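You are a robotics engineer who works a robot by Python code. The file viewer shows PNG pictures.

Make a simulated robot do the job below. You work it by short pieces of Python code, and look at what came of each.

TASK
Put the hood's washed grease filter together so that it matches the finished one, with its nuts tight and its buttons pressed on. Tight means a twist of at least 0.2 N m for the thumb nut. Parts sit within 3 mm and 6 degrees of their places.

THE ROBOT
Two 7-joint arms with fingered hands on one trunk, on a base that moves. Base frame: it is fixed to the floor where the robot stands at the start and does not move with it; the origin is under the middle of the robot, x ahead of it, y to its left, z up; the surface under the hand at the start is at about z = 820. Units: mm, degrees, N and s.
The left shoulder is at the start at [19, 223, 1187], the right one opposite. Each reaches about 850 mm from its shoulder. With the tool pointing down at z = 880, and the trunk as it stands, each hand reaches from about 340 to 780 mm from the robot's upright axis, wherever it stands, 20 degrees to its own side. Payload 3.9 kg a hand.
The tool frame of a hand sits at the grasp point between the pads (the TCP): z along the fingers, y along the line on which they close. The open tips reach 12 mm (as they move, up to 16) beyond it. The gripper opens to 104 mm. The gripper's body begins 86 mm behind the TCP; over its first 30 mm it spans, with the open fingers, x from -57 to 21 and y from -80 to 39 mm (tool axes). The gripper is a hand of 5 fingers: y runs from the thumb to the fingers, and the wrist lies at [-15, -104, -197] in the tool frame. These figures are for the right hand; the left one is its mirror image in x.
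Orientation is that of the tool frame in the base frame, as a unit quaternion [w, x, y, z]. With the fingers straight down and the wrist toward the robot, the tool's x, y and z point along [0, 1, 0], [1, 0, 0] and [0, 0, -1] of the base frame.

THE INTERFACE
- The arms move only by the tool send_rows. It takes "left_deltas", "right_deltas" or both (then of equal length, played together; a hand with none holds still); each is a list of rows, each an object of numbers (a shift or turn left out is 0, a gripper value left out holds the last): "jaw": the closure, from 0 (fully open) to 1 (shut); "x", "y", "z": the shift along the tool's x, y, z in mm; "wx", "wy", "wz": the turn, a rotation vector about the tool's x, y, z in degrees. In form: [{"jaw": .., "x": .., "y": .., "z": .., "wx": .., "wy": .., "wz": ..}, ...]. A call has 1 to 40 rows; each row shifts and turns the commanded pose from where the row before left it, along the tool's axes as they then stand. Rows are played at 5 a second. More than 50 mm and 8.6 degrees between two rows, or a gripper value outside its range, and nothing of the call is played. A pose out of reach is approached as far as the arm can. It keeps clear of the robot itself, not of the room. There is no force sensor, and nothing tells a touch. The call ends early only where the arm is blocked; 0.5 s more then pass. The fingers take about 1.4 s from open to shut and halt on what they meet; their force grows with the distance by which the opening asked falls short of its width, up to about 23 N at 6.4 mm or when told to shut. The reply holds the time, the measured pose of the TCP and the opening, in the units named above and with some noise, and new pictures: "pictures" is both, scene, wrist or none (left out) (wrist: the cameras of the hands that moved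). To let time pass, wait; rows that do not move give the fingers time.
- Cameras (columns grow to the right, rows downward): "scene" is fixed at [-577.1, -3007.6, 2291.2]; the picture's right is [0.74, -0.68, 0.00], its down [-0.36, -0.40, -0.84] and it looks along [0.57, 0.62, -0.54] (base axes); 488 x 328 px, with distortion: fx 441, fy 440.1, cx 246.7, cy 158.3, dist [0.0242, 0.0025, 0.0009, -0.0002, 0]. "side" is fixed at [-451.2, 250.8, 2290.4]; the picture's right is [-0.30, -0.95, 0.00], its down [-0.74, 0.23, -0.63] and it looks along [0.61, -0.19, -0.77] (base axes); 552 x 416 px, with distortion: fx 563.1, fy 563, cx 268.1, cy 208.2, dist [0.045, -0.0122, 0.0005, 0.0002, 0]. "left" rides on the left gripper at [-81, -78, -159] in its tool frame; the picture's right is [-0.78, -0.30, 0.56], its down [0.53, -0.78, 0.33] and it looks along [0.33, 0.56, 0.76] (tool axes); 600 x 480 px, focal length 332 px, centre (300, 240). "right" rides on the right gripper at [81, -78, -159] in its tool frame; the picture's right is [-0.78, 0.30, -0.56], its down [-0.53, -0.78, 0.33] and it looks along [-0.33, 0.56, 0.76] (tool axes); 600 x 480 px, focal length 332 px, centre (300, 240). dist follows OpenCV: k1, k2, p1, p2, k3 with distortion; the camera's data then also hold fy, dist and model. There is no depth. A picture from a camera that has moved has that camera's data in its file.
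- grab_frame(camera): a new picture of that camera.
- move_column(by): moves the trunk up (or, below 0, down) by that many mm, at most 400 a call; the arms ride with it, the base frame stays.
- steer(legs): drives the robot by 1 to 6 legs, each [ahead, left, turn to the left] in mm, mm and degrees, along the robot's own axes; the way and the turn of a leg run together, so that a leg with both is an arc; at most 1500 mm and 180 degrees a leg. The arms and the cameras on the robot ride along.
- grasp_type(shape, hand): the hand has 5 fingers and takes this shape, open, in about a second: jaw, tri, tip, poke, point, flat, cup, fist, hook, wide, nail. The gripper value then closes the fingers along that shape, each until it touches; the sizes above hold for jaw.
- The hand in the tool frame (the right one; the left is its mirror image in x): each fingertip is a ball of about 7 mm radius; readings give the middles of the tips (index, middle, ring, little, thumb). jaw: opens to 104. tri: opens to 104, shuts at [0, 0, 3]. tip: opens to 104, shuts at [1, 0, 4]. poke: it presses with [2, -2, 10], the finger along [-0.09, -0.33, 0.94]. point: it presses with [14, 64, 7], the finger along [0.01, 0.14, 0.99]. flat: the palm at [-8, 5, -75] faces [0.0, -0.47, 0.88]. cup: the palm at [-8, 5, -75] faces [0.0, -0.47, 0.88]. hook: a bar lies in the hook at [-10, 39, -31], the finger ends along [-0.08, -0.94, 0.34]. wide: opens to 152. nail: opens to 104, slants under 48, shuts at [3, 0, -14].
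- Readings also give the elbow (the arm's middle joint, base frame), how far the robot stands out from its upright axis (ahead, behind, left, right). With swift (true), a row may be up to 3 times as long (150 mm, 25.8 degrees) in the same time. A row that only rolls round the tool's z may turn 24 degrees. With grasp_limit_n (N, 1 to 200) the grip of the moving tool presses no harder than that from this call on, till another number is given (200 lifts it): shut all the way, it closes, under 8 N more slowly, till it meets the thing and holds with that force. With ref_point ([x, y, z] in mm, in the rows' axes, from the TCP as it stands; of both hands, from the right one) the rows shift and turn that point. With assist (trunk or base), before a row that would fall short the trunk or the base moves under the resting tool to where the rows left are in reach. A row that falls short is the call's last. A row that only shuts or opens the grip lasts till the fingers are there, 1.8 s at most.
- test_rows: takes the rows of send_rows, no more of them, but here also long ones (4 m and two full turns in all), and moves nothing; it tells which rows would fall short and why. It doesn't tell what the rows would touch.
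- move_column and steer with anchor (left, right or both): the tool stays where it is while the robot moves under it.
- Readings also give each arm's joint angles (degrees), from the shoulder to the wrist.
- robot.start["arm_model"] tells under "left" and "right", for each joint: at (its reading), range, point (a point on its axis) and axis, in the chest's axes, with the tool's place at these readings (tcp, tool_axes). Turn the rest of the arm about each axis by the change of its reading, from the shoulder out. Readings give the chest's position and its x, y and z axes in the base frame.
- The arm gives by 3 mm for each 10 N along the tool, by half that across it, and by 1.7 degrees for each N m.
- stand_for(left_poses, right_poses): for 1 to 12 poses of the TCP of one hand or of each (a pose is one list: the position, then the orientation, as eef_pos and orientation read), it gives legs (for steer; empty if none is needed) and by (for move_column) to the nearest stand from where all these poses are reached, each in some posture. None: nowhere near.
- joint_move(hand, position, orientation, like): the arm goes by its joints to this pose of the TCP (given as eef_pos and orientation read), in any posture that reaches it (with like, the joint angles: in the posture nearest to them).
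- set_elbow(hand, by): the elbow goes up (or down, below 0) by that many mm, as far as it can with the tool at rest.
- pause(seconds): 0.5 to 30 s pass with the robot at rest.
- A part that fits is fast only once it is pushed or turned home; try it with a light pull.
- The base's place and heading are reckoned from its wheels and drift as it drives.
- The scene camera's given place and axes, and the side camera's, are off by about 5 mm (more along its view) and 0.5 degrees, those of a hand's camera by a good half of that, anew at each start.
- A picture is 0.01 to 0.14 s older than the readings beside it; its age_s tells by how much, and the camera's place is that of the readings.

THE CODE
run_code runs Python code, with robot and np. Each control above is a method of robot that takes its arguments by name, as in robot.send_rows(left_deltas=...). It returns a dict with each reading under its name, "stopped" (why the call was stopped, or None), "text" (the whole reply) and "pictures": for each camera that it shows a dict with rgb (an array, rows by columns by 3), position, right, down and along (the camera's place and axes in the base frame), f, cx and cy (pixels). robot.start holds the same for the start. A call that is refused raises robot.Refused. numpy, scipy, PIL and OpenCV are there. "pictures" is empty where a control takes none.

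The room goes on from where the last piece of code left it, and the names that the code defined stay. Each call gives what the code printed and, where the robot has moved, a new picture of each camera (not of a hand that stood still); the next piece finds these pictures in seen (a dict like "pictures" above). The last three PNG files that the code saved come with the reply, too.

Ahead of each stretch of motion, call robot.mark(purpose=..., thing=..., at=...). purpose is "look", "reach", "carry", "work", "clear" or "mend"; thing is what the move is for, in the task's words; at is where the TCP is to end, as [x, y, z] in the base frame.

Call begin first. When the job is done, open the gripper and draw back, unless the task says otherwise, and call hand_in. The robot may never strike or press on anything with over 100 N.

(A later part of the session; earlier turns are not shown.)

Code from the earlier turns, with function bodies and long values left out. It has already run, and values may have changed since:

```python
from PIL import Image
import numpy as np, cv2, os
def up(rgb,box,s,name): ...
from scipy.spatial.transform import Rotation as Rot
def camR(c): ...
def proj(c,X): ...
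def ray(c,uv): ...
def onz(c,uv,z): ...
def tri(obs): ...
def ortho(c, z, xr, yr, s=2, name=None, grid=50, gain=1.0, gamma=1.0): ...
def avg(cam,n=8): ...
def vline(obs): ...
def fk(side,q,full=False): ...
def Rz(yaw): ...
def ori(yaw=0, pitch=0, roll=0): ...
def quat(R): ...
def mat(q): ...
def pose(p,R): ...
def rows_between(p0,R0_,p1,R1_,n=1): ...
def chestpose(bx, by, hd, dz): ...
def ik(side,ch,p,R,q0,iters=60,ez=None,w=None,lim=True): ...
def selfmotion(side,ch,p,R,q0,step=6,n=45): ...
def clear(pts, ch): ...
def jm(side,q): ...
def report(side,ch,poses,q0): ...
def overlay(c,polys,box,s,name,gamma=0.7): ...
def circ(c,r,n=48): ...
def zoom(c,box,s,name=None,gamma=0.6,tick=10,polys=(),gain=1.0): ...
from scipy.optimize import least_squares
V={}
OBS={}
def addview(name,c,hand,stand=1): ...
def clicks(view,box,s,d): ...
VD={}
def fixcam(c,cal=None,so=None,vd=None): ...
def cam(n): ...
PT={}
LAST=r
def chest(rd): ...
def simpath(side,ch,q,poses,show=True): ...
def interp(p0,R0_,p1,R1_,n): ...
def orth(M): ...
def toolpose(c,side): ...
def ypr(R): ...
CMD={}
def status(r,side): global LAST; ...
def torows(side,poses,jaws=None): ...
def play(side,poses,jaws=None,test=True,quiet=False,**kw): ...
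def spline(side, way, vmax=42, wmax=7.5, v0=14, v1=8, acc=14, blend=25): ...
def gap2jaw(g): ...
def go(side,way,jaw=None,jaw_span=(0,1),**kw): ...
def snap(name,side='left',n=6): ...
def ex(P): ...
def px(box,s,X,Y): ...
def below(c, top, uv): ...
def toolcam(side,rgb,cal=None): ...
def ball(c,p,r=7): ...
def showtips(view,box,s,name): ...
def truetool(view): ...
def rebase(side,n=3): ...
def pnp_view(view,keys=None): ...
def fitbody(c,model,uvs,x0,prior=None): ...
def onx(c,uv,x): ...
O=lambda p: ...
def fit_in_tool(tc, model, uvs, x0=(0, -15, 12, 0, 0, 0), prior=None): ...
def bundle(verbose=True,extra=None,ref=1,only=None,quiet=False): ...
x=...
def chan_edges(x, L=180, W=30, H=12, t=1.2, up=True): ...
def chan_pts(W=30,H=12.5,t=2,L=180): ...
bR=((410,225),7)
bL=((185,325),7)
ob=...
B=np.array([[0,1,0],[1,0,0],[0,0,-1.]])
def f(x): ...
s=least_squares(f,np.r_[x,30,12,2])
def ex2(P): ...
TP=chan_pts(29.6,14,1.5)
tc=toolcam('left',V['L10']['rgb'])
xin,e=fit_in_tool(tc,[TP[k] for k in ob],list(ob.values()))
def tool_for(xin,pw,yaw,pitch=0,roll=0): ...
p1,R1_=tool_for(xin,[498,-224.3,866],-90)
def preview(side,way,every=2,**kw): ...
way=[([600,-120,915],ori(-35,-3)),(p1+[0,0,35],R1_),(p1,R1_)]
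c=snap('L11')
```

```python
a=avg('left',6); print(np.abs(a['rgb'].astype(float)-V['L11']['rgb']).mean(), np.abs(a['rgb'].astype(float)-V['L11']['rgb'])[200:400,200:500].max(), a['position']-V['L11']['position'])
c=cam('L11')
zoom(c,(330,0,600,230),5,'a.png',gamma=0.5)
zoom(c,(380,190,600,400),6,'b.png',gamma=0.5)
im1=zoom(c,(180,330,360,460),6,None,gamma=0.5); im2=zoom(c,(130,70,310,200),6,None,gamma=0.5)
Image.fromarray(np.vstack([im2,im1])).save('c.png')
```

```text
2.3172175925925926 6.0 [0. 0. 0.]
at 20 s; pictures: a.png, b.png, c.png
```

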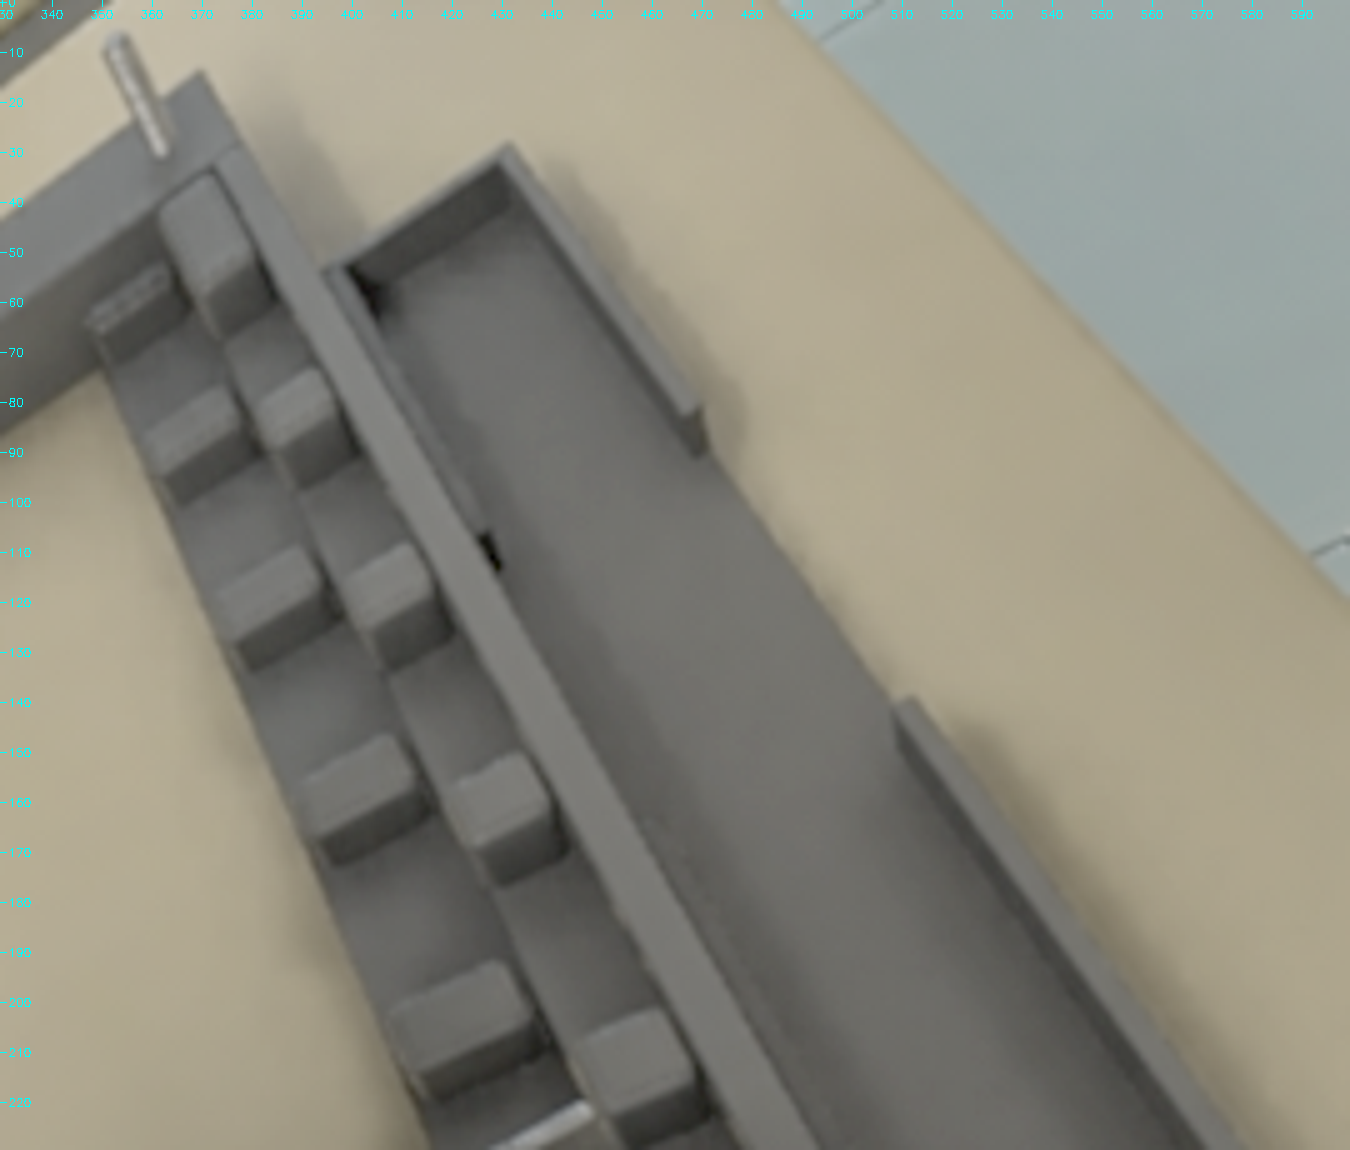

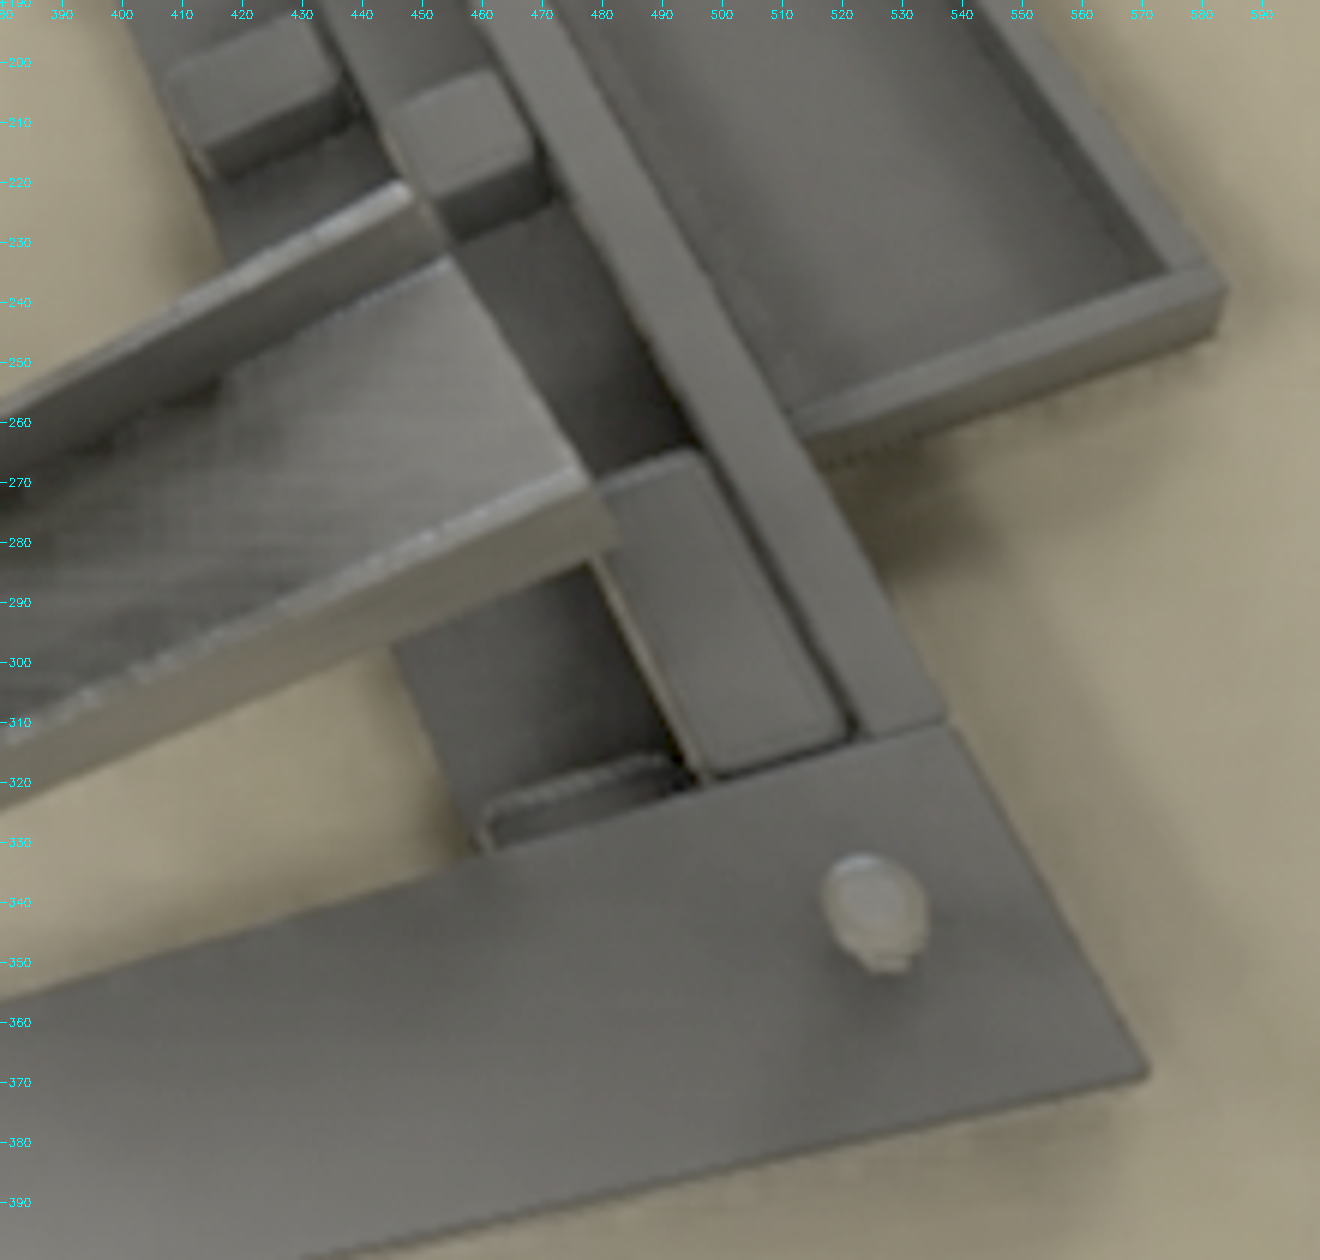

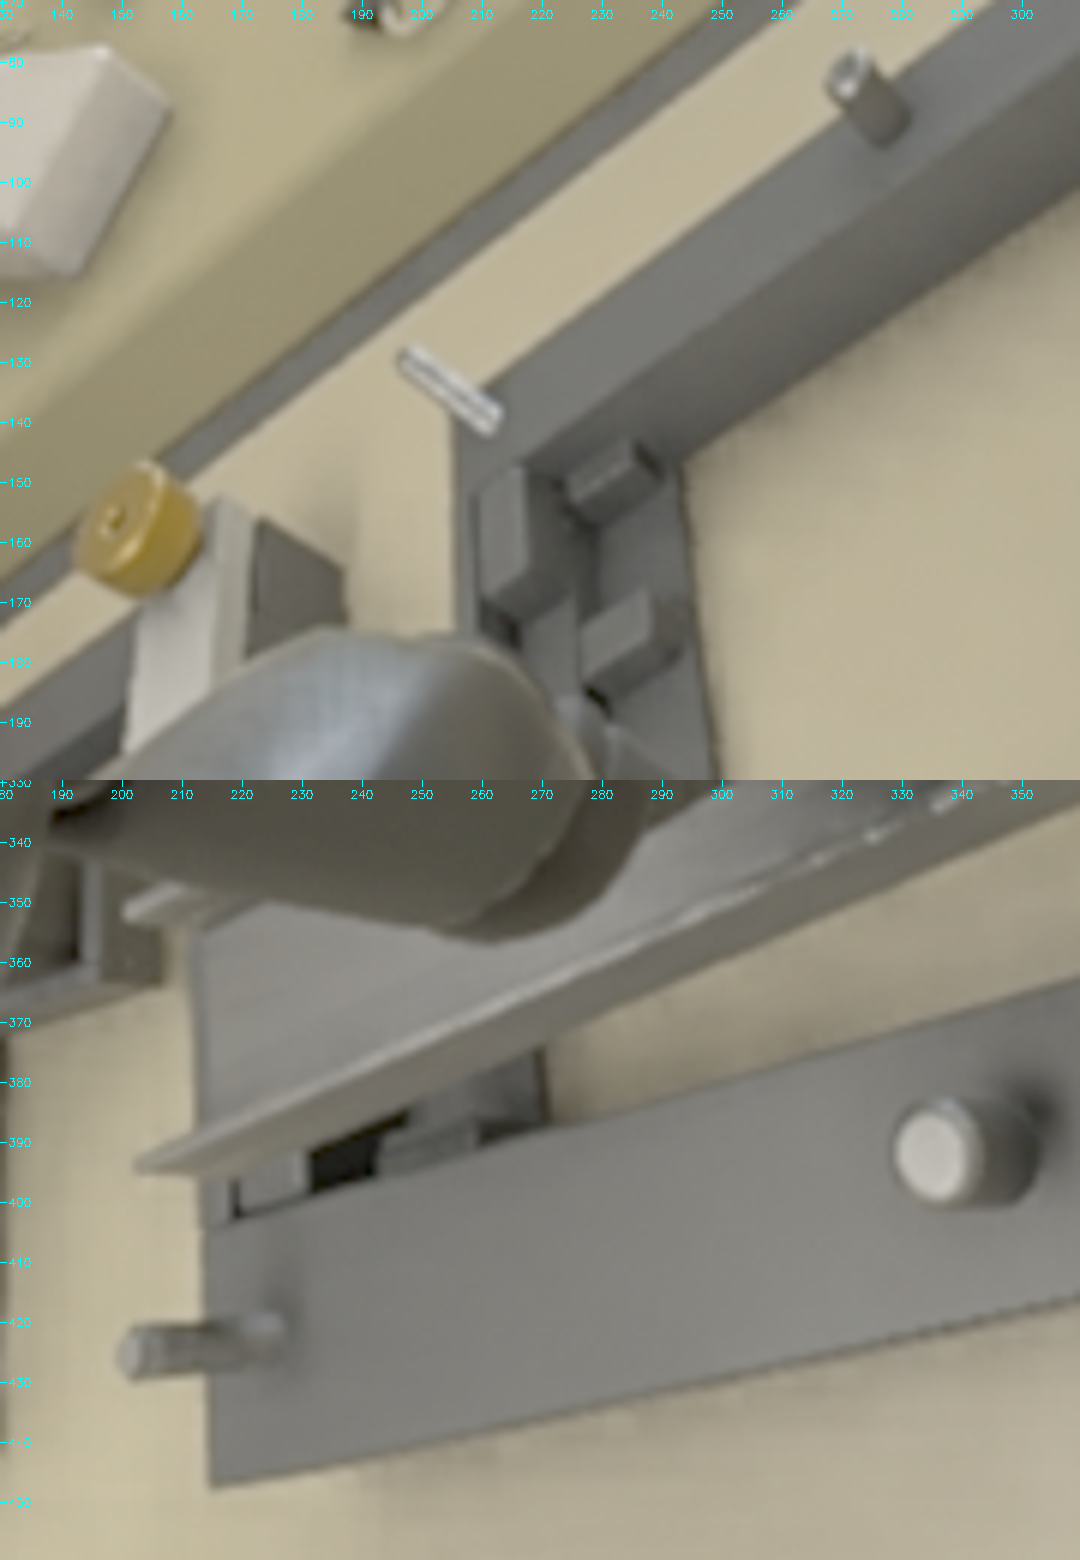

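```python
clicks('L11',(330,0),5,dict(cNR=(200,70),sNR=(117,42)))
clicks('L11',(380,190),6,dict(cNL=(1152,1073),sNL=(868,893)))
clicks('L11',(130,70),6,dict(pegR=(847,72),sFR=(408,356),fNR=(114,521),lt5=(614,634)))
clicks('L11',(180,330),6,dict(cFL=(209,1488-780),sFL=(131,1355-780),pegL=(932,1156-780),jL=(202,1228-780)))
def ex3(P):
    out=list(ex2(P))
    for grp,sd in [(['sFL','sFR','sNL','sNR'],.4),(['pegL','pegR'],.3),(['cFL','cNR','jL','jR'],.3),(['fNL','fNR'],.5)]:
        z=np.array([P[k][2] for k in grp if k in P]); out+=list((z-z.mean())/sd)
    return np.array(out)
bundle(extra=ex3,only=['t4RF','t4LF','t4LN','t4RN','cFL','cNR','jL','jR','lt1','lt2','lt3','lt5','ut1','ut2','ut3','ut4','sFL','sFR','sNL','sNR','pegL','pegR','fcNL','n1','fNL'],quiet=True)
c=cam('L11'); tp,tR=truetool('L11'); print(tp.round(1),ypr(tR).round(2))
zf=PT['cFL'][2]; ba=((330,0),5); bb=((380,190),6)
print('cNL',onz(c,OBS[('L11','cNL')],zf).round(1),'jNL',onz(c,px(*bb,947,716),zf).round(1),'jNR',onz(c,px(*ba,241,144),zf).round(1),'cFR',onz(cam('R1'),OBS[('R1','cFR')],zf).round(1))
for nm,uv in dict(nlt5=(195,425),nlt4=(268,590),nlt3=(356,779),nlt2=(456,1010)).items(): print(nm,onz(c,px(*ba,*uv),PT['lt1'][2]).round(1))
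for nm,uv in dict(nut4=(298,400),nut3=(390,579),nut2=(500,793),nut1=(633,1052)).items(): print(nm,onz(c,px(*ba,*uv),PT['ut1'][2]).round(1))
tc=toolcam('left',V['L11']['rgb']); bl=((180,330),6)
ob=dict(RFo=px(*bb,398,179),RFf=px(*bb,450,257),RNo=px(*bb,590,483),RNb=px(*bb,624,543),LNo=px(*bl,131,1169-780),LFo=px(*bl,120,909-780),LFf=px(*bl,190,934-780))
xin,e=fit_in_tool(tc,[TP[k] for k in ob],list(ob.values())); print(xin.round(2),e)
def body_world(xin,tp,tR): return tp+tR@xin[:3],ypr(tR@Rot.from_rotvec(np.radians(xin[3:])).as_matrix())
print(body_world(xin,tp,tR))
```

```text
cal {'left': array([-1.75,  2.7 , -8.5 ,  0.21, -0.36,  0.09]), 'right': array([ 0.77, -1.64, -9.36,  0.29,  0.07,  0.03])} sd [0.99 1.04 1.05 0.14 0.14 0.17 1.73 1.62 1.55 0.2  0.18 0.18] stand {0: array([-1.52,  0.34,  0.17]), 1: array([0., 0., 0.])}
L1 rms 0.38 [ 0.33  0.23 -0.23  0.14 -0.14  0.03] [('t5RN', [-1.1, -0.3]), ('t4RN', [-1.0, 0.6])]
L3 rms 0.38 [ 0.61  0.16  0.65  0.01  0.03 -0.  ] [('t4RN', [-0.4, -1.7])]
R0 rms 0.60 [ 0.49 -0.3  -0.53 -0.01  0.   -0.02] [('sNL', [0.0, 4.3])]
R1 rms 0.38 [-0.41  0.13  0.38  0.04  0.01  0.03] [('lt5', [-0.3, 1.2])]
cFL [ 606.1 -174.1  849.4] [1.2 0.9 1.4]
cNR [ 388.2 -492.   849.2] [1.8 1.6 1.4]
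fNL [ 682.8 -198.1  875. ] [1.3 1.2 1.4]
fcNL [ 673.  -185.4  824.6] [1.3 1.2 1.6]
jL [ 605.4 -201.3  849.5] [1.2 1.  1.4]
jR [ 605.2 -464.9  849.6] [1.8 1.5 1.4]
lt1 [ 577.6 -244.5  839.4] [1.3 1.  1.6]
lt2 [ 578.  -288.2  839.4] [1.4 1.1 1.6]
lt3 [ 577.7 -332.3  839.4] [1.5 1.2 1.6]
lt5 [ 578.  -419.8  839.3] [1.7 1.4 1.5]
n1 [749.2 -63.5 843.5] [1.3 1.3 1.2]
pegL [ 497.1 -187.   863.5] [1.  0.8 1.5]
pegR [ 496.6 -477.9  863.2] [1.8 1.5 1.4]
sFL [ 594.9 -187.1  870.8] [1.2 0.9 1.4]
sFR [ 593.8 -478.1  870.8] [1.9 1.5 1.4]
sNL [ 400.5 -187.3  870.6] [0.9 0.9 1.4]
sNR [ 399.4 -478.3  870.8] [1.7 1.5 1.4]
t4LF [614.3  67.4 841.9] [1.1 1.1 1.1]
t4LN [585.5  68.6 840.9] [1.1 1.  1.1]
t4RF [ 611.1 -112.6  841.8] [1.  0.9 1.2]
t4RN [ 582.3 -112.3  840.1] [1.  0.9 1.3]
ut1 [ 594.7 -266.5  848.4] [1.4 1.1 1.7]
ut2 [ 594.8 -310.8  848.5] [1.5 1.2 1.7]
ut3 [ 594.8 -354.8  848.5] [1.6 1.3 1.7]
ut4 [ 594.8 -398.4  848.2] [1.7 1.3 1.6]
[ 495.1 -241.   878.9] [-81.67  -1.17  -0.92]
cNL [ 388.5 -173.5  849.4] jNL [ 388.6 -201.   849.4] jNR [ 388.6 -464.7  849.4] cFR [ 605.7 -491.   849.4]
nlt5 [ 415.6 -419.8  839.4]
nlt4 [ 416.1 -375.8  839.4]
nlt3 [ 416.  -332.6  839.4]
nlt2 [ 416.7 -289.2  839.4]
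nut4 [ 399.5 -399.8  848.4]
nut3 [ 399.7 -355.4  848.4]
nut2 [ 399.9 -311.3  848.4]
nut1 [ 400.1 -267.9  848.4]
[  2.58 -16.84   9.95   3.61  -0.34   3.86] [ 0.8  0.4 -0.5 -0.3 -0.1  0.3 -0.4 -0.5 -0.8  1.1 -0.6 -0.7  1.6 -0.4]
(array([ 495.05972281, -224.2254282 ,  868.56278715]), array([-85.59719419,   2.35960201,  -1.29860594]))
at 20 s; pictures: none, as the robot has not moved
```

```python
del OBS[('R0','sNL')]
c=cam('L11')
def hfit(c,uvtop,uvbot,ztop):
    top=onz(c,uvtop,ztop); return top.round(1),below(c,top,uvbot)
print('rail',hfit(cam('L3'),px((0,0),2.3,1310,266),px((0,0),2.3,1307,326),849.4))
print('lower tooth',hfit(c,px(*ba,421,1060),px(*ba,432,1100),838.4),hfit(c,px(*ba,327,828),px(*ba,338,866),838.4))
print('upper tooth',hfit(c,px(*bb,440,198),px(*bb,455,243),847.4),hfit(c,px(*ba,489,842),px(*ba,504,885),847.4))
print('holder',hfit(c,px(*bb,1228,287),px(*bb,1213,338),838))
for z in (826,828,830,832):
    print(z,'ledge inner near',onz(c,px(*bb,395,650),z).round(1),onz(c,px(*bb,470,840),z).round(1),'far',onz(c,px(*bl,545,1090-780),z).round(1),'riser',onz(c,px(*bb,640,660),z).round(1))
FC=np.array([497.1,-332.7]); FY=-0.12
def F(u,v,z): return np.r_[FC+(Rz(FY)@[u,v,0])[:2],z]
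def box(u0,u1,v0,v1,z0,z1):
    top=[F(u0,v0,z1),F(u1,v0,z1),F(u1,v1,z1),F(u0,v1,z1),F(u0,v0,z1)]
    out=[np.array(top)]
    if z0 is not None: out+=[np.array([[p[0],p[1],z0] for p in top])]
    return out
ims=[ortho(c,z,(340,450),(-500,-160),4,None,grid=10,gamma=0.5) for z in (830.5,839)]
Image.fromarray(np.vstack(ims)).save('a.png')
ims=[ortho(cam(v),z,(550,620),(-500,-160),4,None,grid=10,gamma=0.5) for v in ('L1','R0') for z in (830.5,839)]
Image.fromarray(np.vstack(ims)).save('b.png')
```

```text
rail (array([ 672.1, -183.5,  849.4]), (np.float64(21.6), array([-1.9, -0.2])))
lower tooth (array([ 423.4, -285. ,  838.4]), (np.float64(10.9), array([ 2.2, -1.5]))) (array([ 422.5, -327.8,  838.4]), (np.float64(9.4), array([ 1.8, -1.1])))
upper tooth (array([ 404.8, -261.6,  847.4]), (np.float64(11.1), array([ 1. , -0.5]))) (array([ 403.8, -305.8,  847.4]), (np.float64(10.8), array([ 1. , -0.5])))
holder (array([ 353.2, -229.5,  838. ]), (np.float64(12.6), array([0., 0.])))
826 ledge inner near [ 427.8 -226.7  826. ] [ 428.3 -206.8  826. ] far [ 568.6 -210.   826. ] riser [ 407.3 -218.1  826. ]
828 ledge inner near [ 427.6 -226.1  828. ] [ 428.1 -206.4  828. ] far [ 567.1 -209.6  828. ] riser [ 407.3 -217.7  828. ]
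830 ledge inner near [ 427.4 -225.6  830. ] [ 427.9 -206.   830. ] far [ 565.6 -209.2  830. ] riser [ 407.2 -217.2  830. ]
832 ledge inner near [ 427.2 -225.   832. ] [ 427.7 -205.7  832. ] far [ 564.1 -208.8  832. ] riser [ 407.2 -216.7  832. ]
at 20 s; pictures: a.png, b.png
```

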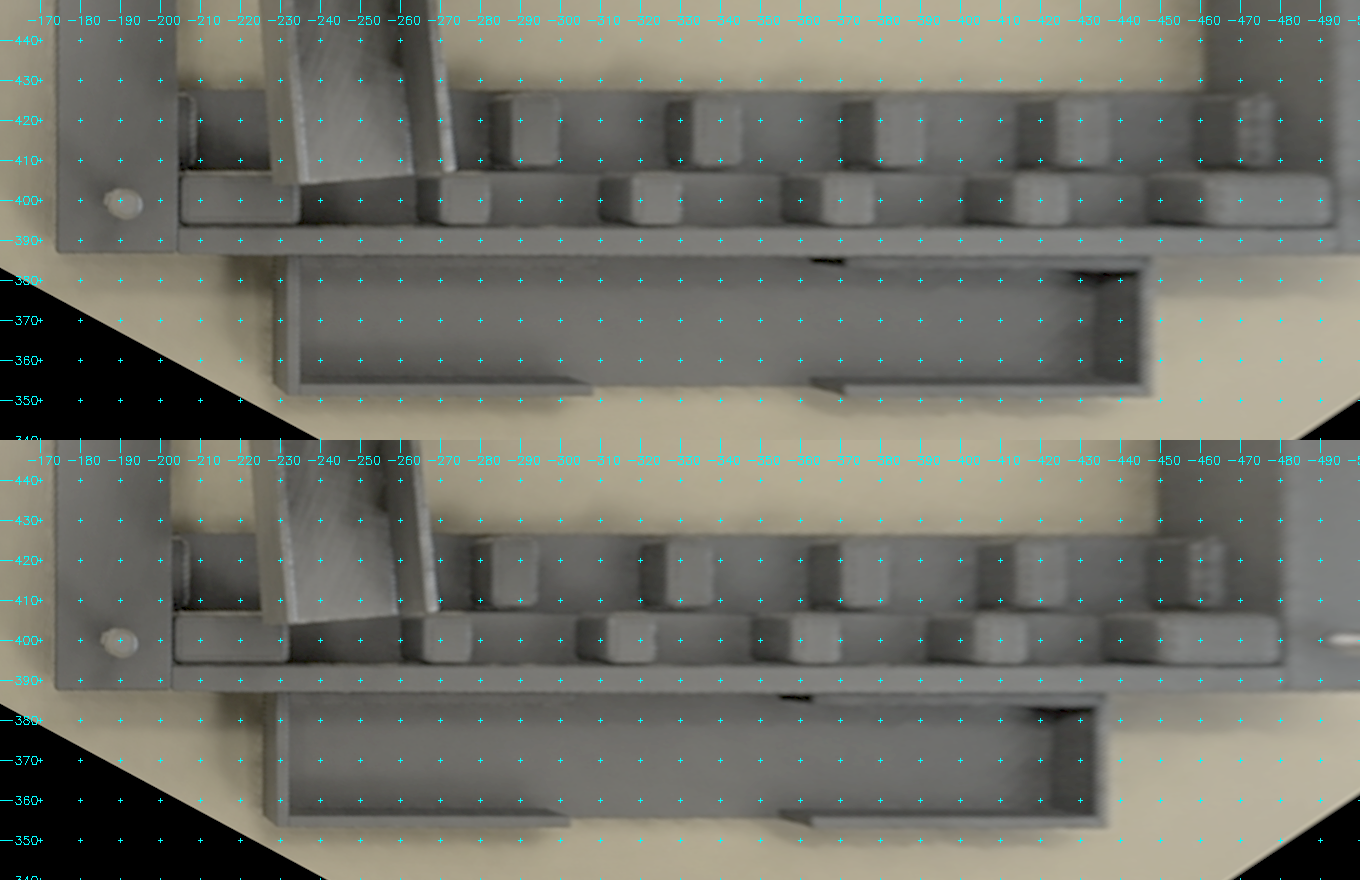

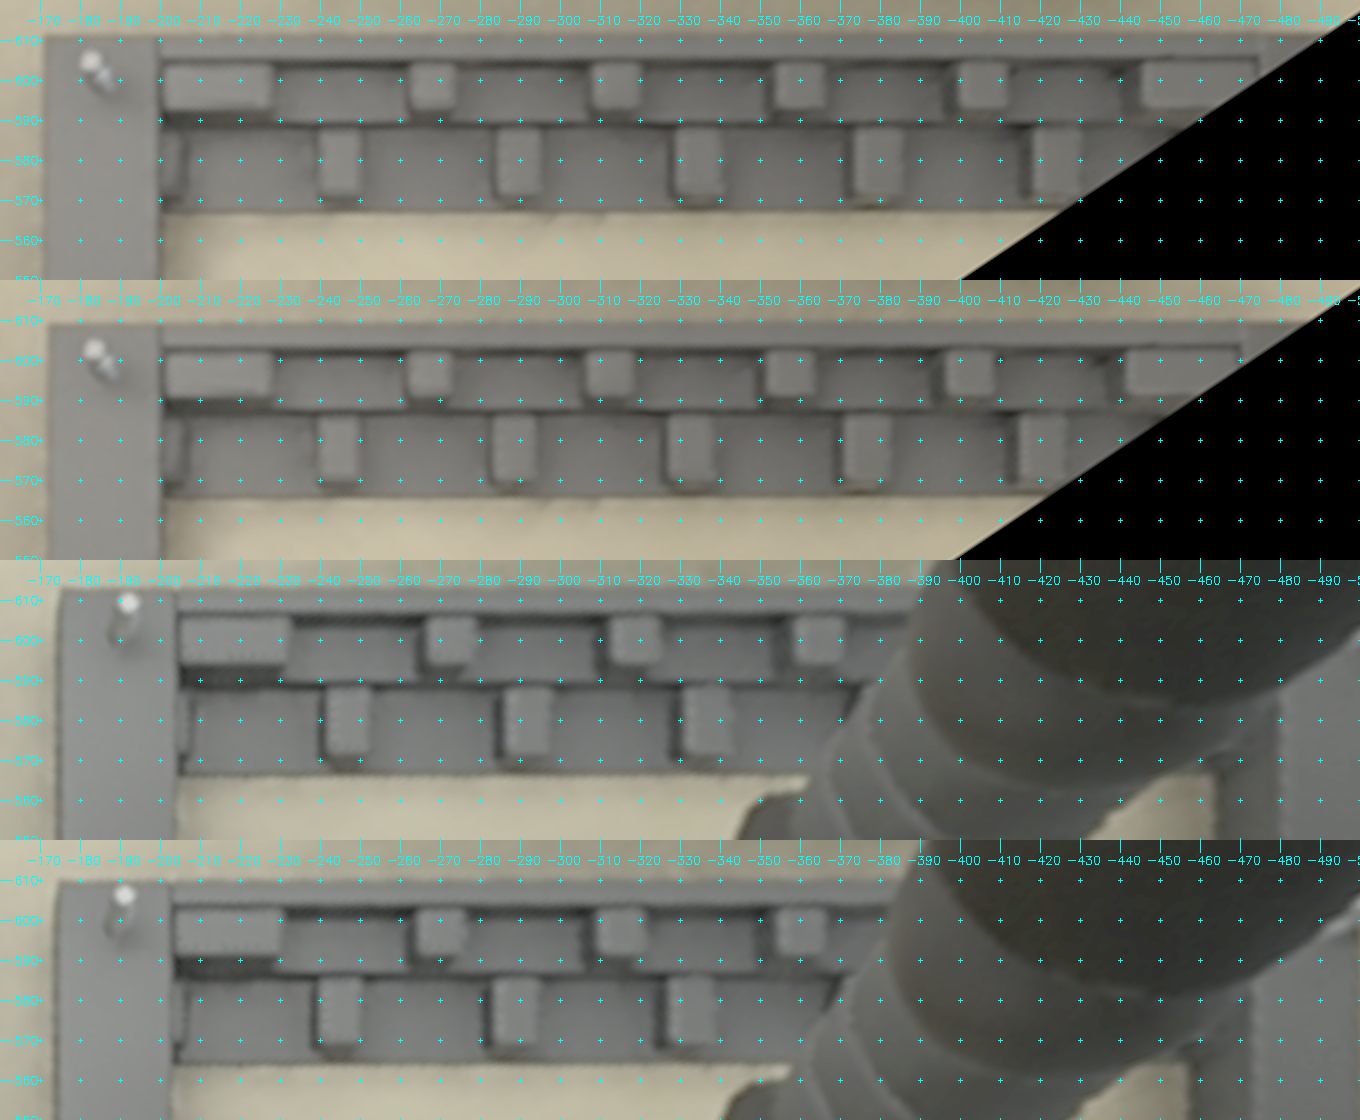

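```python
from scipy.ndimage import map_coordinates, gaussian_filter
HANDMASK={'left':np.array([[0,295],[105,220],[170,175],[215,168],[300,215],[335,260],[335,320],[300,365],[250,372],[192,350],[170,425],[120,460],[112,480],[0,480]])}
def inpoly(uv,poly): return np.array([cv2.pointPolygonTest(poly.astype(np.float32),(float(u),float(v)),False)>=0 for u,v in uv])
def gimg(rgb): return gaussian_filter((rgb.astype(float)/255)**0.6,(0.5,0.5,0))
def search(G,uv,n,rng):
    ts=np.arange(-rng-0.5,rng+0.51,0.25); t=np.array([-n[:,1],n[:,0]]).T
    prof=0
    for k in (-1.5,0,1.5):
        Q=uv[:,None,:]+ts[None,:,None]*n[:,None,:]+k*t[:,None,:]
        prof=prof+np.stack([map_coordinates(G[...,ch],[Q[...,1],Q[...,0]],order=1,mode='nearest') for ch in range(3)],-1)/3
    d=prof[:,4:]-prof[:,:-4]; g=np.linalg.norm(d,axis=-1); tt=ts[2:-2]
    i=g.argmax(1); ok=(i>0)&(i<len(tt)-1)
    w=np.clip(g-0.7*g.max(1,keepdims=True),0,None)*(np.abs(tt[None]-tt[i][:,None])<1.3)
    return (w*tt).sum(1)/np.maximum(w.sum(1),1e-9),g.max(1)*ok
def edgefit(rgb,projfn,segs,x0,prior,masks=(),rngs=(4,2.5,1.8,1.5),step=3.,thr=0.02,report=False):
    G=gimg(rgb); P_=[];D=[];ID=[]
    for i,(a,b) in enumerate(segs):
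        a=np.array(a,float);b=np.array(b,float); n=max(3,int(np.linalg.norm(b-a)/step))
        for t in (np.arange(n)+.5)/n: P_.append(a+(b-a)*t); D.append((b-a)/np.linalg.norm(b-a)); ID.append(i)
    P_=np.array(P_);D=np.array(D);ID=np.array(ID); x0=np.array(x0,float); x=x0.copy()
    for rng in rngs:
        uv=projfn(x,P_); t=projfn(x,P_+D)-uv; t/=np.linalg.norm(t,axis=1,keepdims=True); n=np.stack([-t[:,1],t[:,0]],1)
        ok=(uv[:,0]>4)&(uv[:,0]<595)&(uv[:,1]>4)&(uv[:,1]<475)
        for m in masks: ok&=~inpoly(uv,m)
        off,g=search(G,uv,n,rng); ok&=g>thr
        tgt=uv+off[:,None]*n; cnt=np.bincount(ID[ok],minlength=len(segs)); w=np.minimum(g/0.06,1)/np.sqrt(np.maximum(cnt[ID]/6,1))/0.35
        f=lambda y:np.r_[(((projfn(y,P_[ok])-tgt[ok])*n[ok]).sum(1))*w[ok],(y-x0)/prior]
        s=least_squares(f,x,loss='cauchy',f_scale=1.0); x=s.x
    e=((projfn(x,P_)-tgt)*n).sum(1)
    info=[(int(cnt[i]),round(float(np.median(e[ok&(ID==i)])),2) if cnt[i] else None) for i in range(len(segs))]
    return x,info
ZT,ZS,ZF=826.0,829.5,849.4
def frame_segs():
    return [(F(-106,158.9,ZF),F(106,158.9,ZF)),(F(-66,131.5,ZF),F(66,131.5,ZF)),(F(-108.7,108,ZF),F(-108.7,157,ZF)),(F(-108.7,-157,ZF),F(-108.7,-112,ZF)),
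            (F(108.7,-157,ZF),F(108.7,157,ZF)),(F(-90,-158.9,ZF),F(90,-158.9,ZF)),(F(-66,-131.5,ZT),F(66,-131.5,ZT)),(F(-69.6,-128,ZS),F(-69.6,128,ZS)),(F(69.6,-128,ZT),F(69.6,128,ZT)),(F(-108.7,-100,ZF),F(-108.7,100,ZF))]
def body_T(x,P_): return np.array(P_,float)@B@Rot.from_rotvec(np.radians(x[3:6])).as_matrix().T+x[:3]
def trough_segs(W=29.6,H=14,t=1.5,L=179.5):
    l=L/2
    return [([W/2,-l+2,H],[W/2,l-2,H]),([W/2-t,-l+2,t],[W/2-t,l-2,t]),([-W/2,-l+2,0],[-W/2,l-2,0]),([-W/2,-l+2,H],[-W/2,l-2,H]),([W/2-t,-l+2,H],[W/2-t,l-2,H]),
            ([W/2-3,-l,t],[-W/2+8,-l,t]),([W/2-3,l,t],[-W/2+8,l,t]),([-W/2,-l,H-2],[-W/2,-l,2]),([W/2-t,-l,H-2],[W/2-t,-l,3]),([-W/2,l,H-2],[-W/2,l,2])]
def hull(uv,pad=4):
    h=cv2.convexHull(np.array(uv,np.float32))[:,0]; c=h.mean(0); d=h-c
    pts=np.vstack([h+pad*np.array(o) for o in [(1,0),(-1,0),(0,1),(0,-1)]]); return cv2.convexHull(pts.astype(np.float32))[:,0]
def boxpts(W,L,H): return [[a*W/2,b*L/2,h] for a in(-1,1) for b in(-1,1) for h in(0,H)]
tc=toolcam('left',V['L11']['rgb'])
x2,info=edgefit(tc['rgb'],lambda x,P_:proj(tc,body_T(x,P_)),trough_segs(),xin,np.array([5,5,2,4,4,8.]),[HANDMASK['left']],step=2); print(x2.round(2),info)
hm=hull(proj(tc,body_T(x2,boxpts(30,180,14))))
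vd,info=edgefit(tc['rgb'],lambda x,P_:proj(fixcam(V['L11'],vd=x),P_),frame_segs(),VD['L11'],np.array([1.5,1.5,1.5,.15,.15,.15]),[HANDMASK['left'],hm]); print(vd.round(2),VD['L11'].round(2),info)
zoom(tc,(180,180,520,440),4,'a.png',gamma=0.5,polys=[(body_T(x2,s_),(255,0,0)) for s_ in trough_segs()])
zoom(fixcam(V['L11'],vd=vd),(180,0,600,460),3,'b.png',gamma=0.5,polys=[(np.array(s_),(255,0,0)) for s_ in frame_segs()])
```

```text
[  2.   -16.57  11.18   3.02   0.57   3.48] [(29, -0.15), (30, -0.27), (75, -0.03), (56, 0.05), (31, 0.46), (9, 0.05), (9, -0.07), (5, -0.81), (2, 1.09), (4, 0.4)]
[ 0.46 -0.08  1.57 -0.28  0.06 -0.18] [-0.43 -0.04  0.01 -0.27 -0.02 -0.06] [(70, 0.34), (44, -0.36), (16, -0.07), (14, 0.1), (27, 0.4), (59, 0.67), (43, -0.76), (68, -0.26), (22, -0.37), (64, 0.11)]
at 20 s; pictures: a.png, b.png
```

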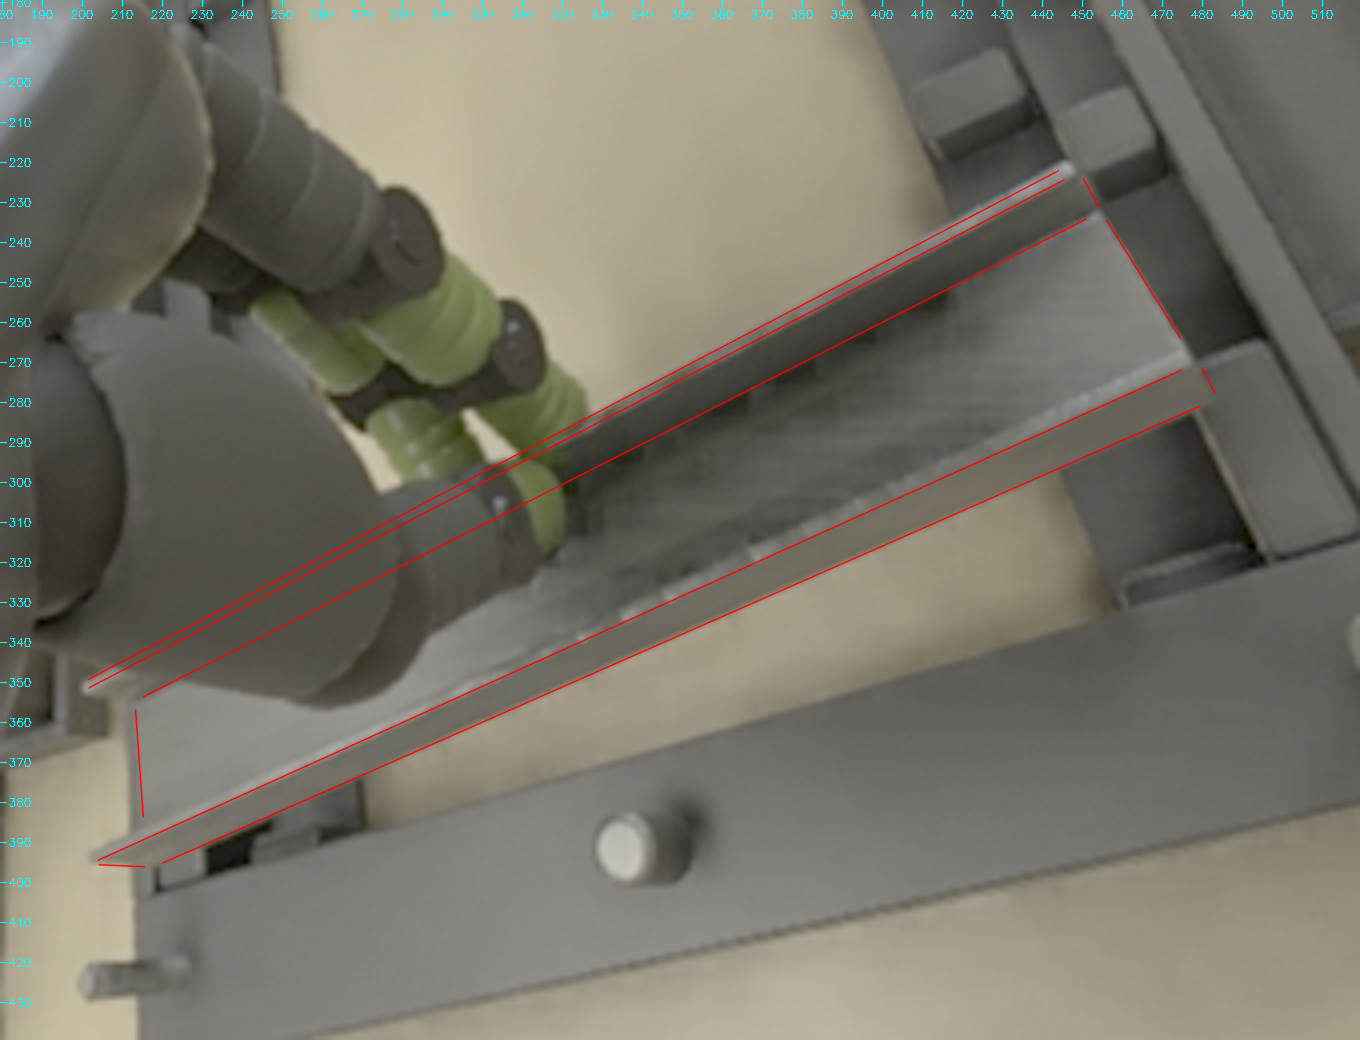

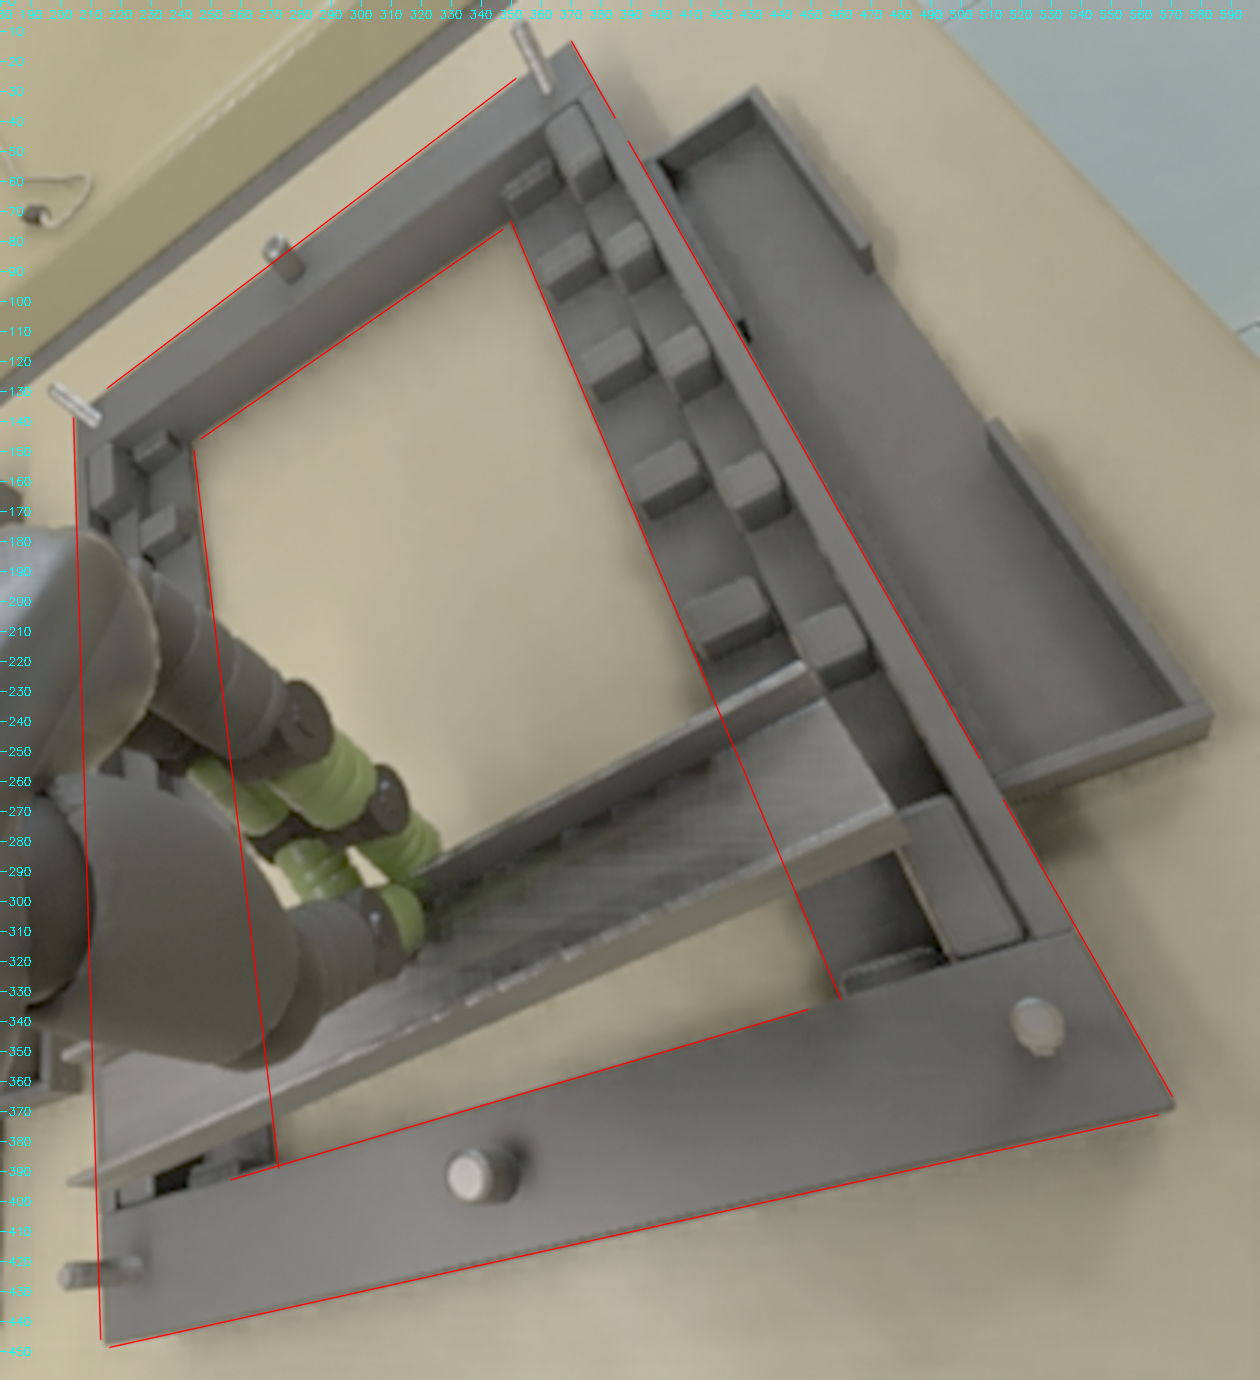

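```python
FP=dict(vL=158.9,vLi=131.5,uN=108.7,uF=108.7,vR=158.9,vRi=131.5,lN=69.6,lF=69.6)
def frame_segs():
    p=FP
    return [(F(-106,p['vL'],ZF),F(106,p['vL'],ZF)),(F(-66,p['vLi'],ZF),F(66,p['vLi'],ZF)),(F(-p['uN'],108,ZF),F(-p['uN'],157,ZF)),(F(-p['uN'],-157,ZF),F(-p['uN'],-112,ZF)),
            (F(p['uF'],-157,ZF),F(p['uF'],157,ZF)),(F(-90,-p['vR'],ZF),F(90,-p['vR'],ZF)),(F(-66,-p['vRi'],ZT),F(66,-p['vRi'],ZT)),(F(-p['lN'],-128,ZS),F(-p['lN'],128,ZS)),(F(p['lF'],-128,ZT),F(p['lF'],128,ZT)),(F(-p['uN'],-100,ZF),F(-p['uN'],100,ZF))]
c=cam('L11')
for k,i,d in [('vL',0,(0,1)),('vLi',1,(0,1)),('uN',9,(-1,0)),('uF',4,(1,0)),('vR',5,(0,-1)),('vRi',6,(0,-1)),('lN',7,(-1,0)),('lF',8,(1,0))]:
    y,info=edgefit(c['rgb'],lambda x,P_:proj(c,P_+x[0]*np.r_[d,0]),[frame_segs()[i]],[0.],np.array([5.]),[HANDMASK['left'],hm],rngs=(2.5,1.8)); FP[k]+=y[0]
print({k:round(v,2) for k,v in FP.items()})
tp,tR=truetool('L11')
def relmove(side,tp,tR,pt,Rt):
    # command that takes the truly measured tool pose (tp,tR) to (pt,Rt)
    return CMD[side][0]+(np.array(pt)-tp),Rt@tR.T@CMD[side][1]
pt,Rt=tool_for(x2,F(0,110,854),-90+FY); tgt=relmove('left',tp,tR,pt,Rt); print(pt.round(1),ypr(Rt).round(2),tgt[0].round(1))
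robot.mark(purpose='carry',thing='first lower baffle channel',at=list(map(float,pt)))
r=go('left',[tgt],vmax=8,wmax=2,v0=5,v1=3,acc=3)
c=snap('L12')
def measure(view,xin,segs,dims,prior=np.array([5,5,2,4,4,8.]),fsegs=None,rngs=(6,3,2,1.5),show=True,box=(180,170,520,440),s=4,extra=()):
    side=V[view]['hand']; tc=toolcam(side,V[view]['rgb'])
    x,info=edgefit(tc['rgb'],lambda x,P_:proj(tc,body_T(x,P_)),segs,xin,prior,[HANDMASK[side]],step=2,rngs=rngs); print('in hand',x.round(2),info)
    hm=hull(proj(tc,body_T(x,boxpts(*dims))))
    fs=(fsegs or frame_segs)()
    vd,info=edgefit(tc['rgb'],lambda x,P_:proj(fixcam(V[view],vd=x),P_),fs,np.zeros(6),np.array([1.2,1.2,1.2,.15,.15,.15]),[HANDMASK[side],hm]); print('cam',vd.round(2),info)
    VD[view]=vd; tp,tR=truetool(view); pw,a=body_world(x,tp,tR); uv=Rz(-FY)@np.r_[pw[:2]-FC,0]
    print('tool',tp.round(1),ypr(tR).round(2),'| body u,v,z',uv[:2].round(2),pw[2].round(1),'ypr',(a-[FY,0,0]).round(2))
    if show:
        c=cam(view); W=lambda P_:body_T(x,P_)@tR.T+tp
        zoom(c,box,s,'a.png',gamma=0.5,polys=[(W(s_),(255,0,0)) for s_ in segs]+[(np.array(s_),(0,255,0)) for s_ in fs]+list(extra))
    return x,tp,tR
x3,tp,tR=measure('L12',x2,trough_segs(),(30,180,14))
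zoom(cam('L12'),(410,200,530,330),9,'b.png',gamma=0.5)
```

```text
{'vL': np.float64(159.76), 'vLi': np.float64(131.8), 'uN': np.float64(109.07), 'uF': np.float64(109.18), 'vR': np.float64(159.31), 'vRi': np.float64(134.05), 'lN': np.float64(69.36), 'lF': np.float64(70.9)}
[ 496.4 -238.7  866. ] [-86.62  -3.    -0.66] [ 499.2 -237.6  866.8]
t 21.6 stop None | cmd [ 499.2 -237.6  866.8] [-86.3  -3.   -0.8] | cam-tcp [ 498.1 -236.1  866.5] [-86.05  -2.59  -0.59] | read [497.7, -238.2, 867.2] gap 0.1
   q [35.1, 22.8, -23.0, 94.3, 59.9, -84.4, -36.0] elbow [302.3, 69.7, 942.7] chest z 1187.0 tips [[-9.9, 1.8, 4.2], [8.8, 5.3, 3.6], [24.9, -3.8, -66.2], [37.5, -4.6, -70.1], [-0.4, -8.5, 1.7]]
   !! left joints allow a turn about the tool's z of [150.0, -130.0]
in hand [  1.77 -17.1    9.48   2.97   2.65   2.74] [(21, -0.23), (29, -0.21), (75, -0.09), (65, -0.05), (34, 0.5), (9, -0.11), (9, -0.03), (5, 0.51), (1, 0.04), (0, None)]
cam [-0.54 -0.82  0.04 -0.23 -0.01 -0.18] [(46, -0.22), (40, 0.33), (16, -0.15), (15, -0.23), (22, -0.08), (57, 0.06), (44, -0.05), (67, 0.09), (15, 0.1), (63, 0.11)]
tool [ 497.9 -237.6  867.3] [-86.32  -2.7   -0.55] | body u,v,z [  1.19 111.82] 857.1 ypr [-88.9    0.31   2.16]
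at 22 s; pictures: scene, left, side, a.png, b.png
```

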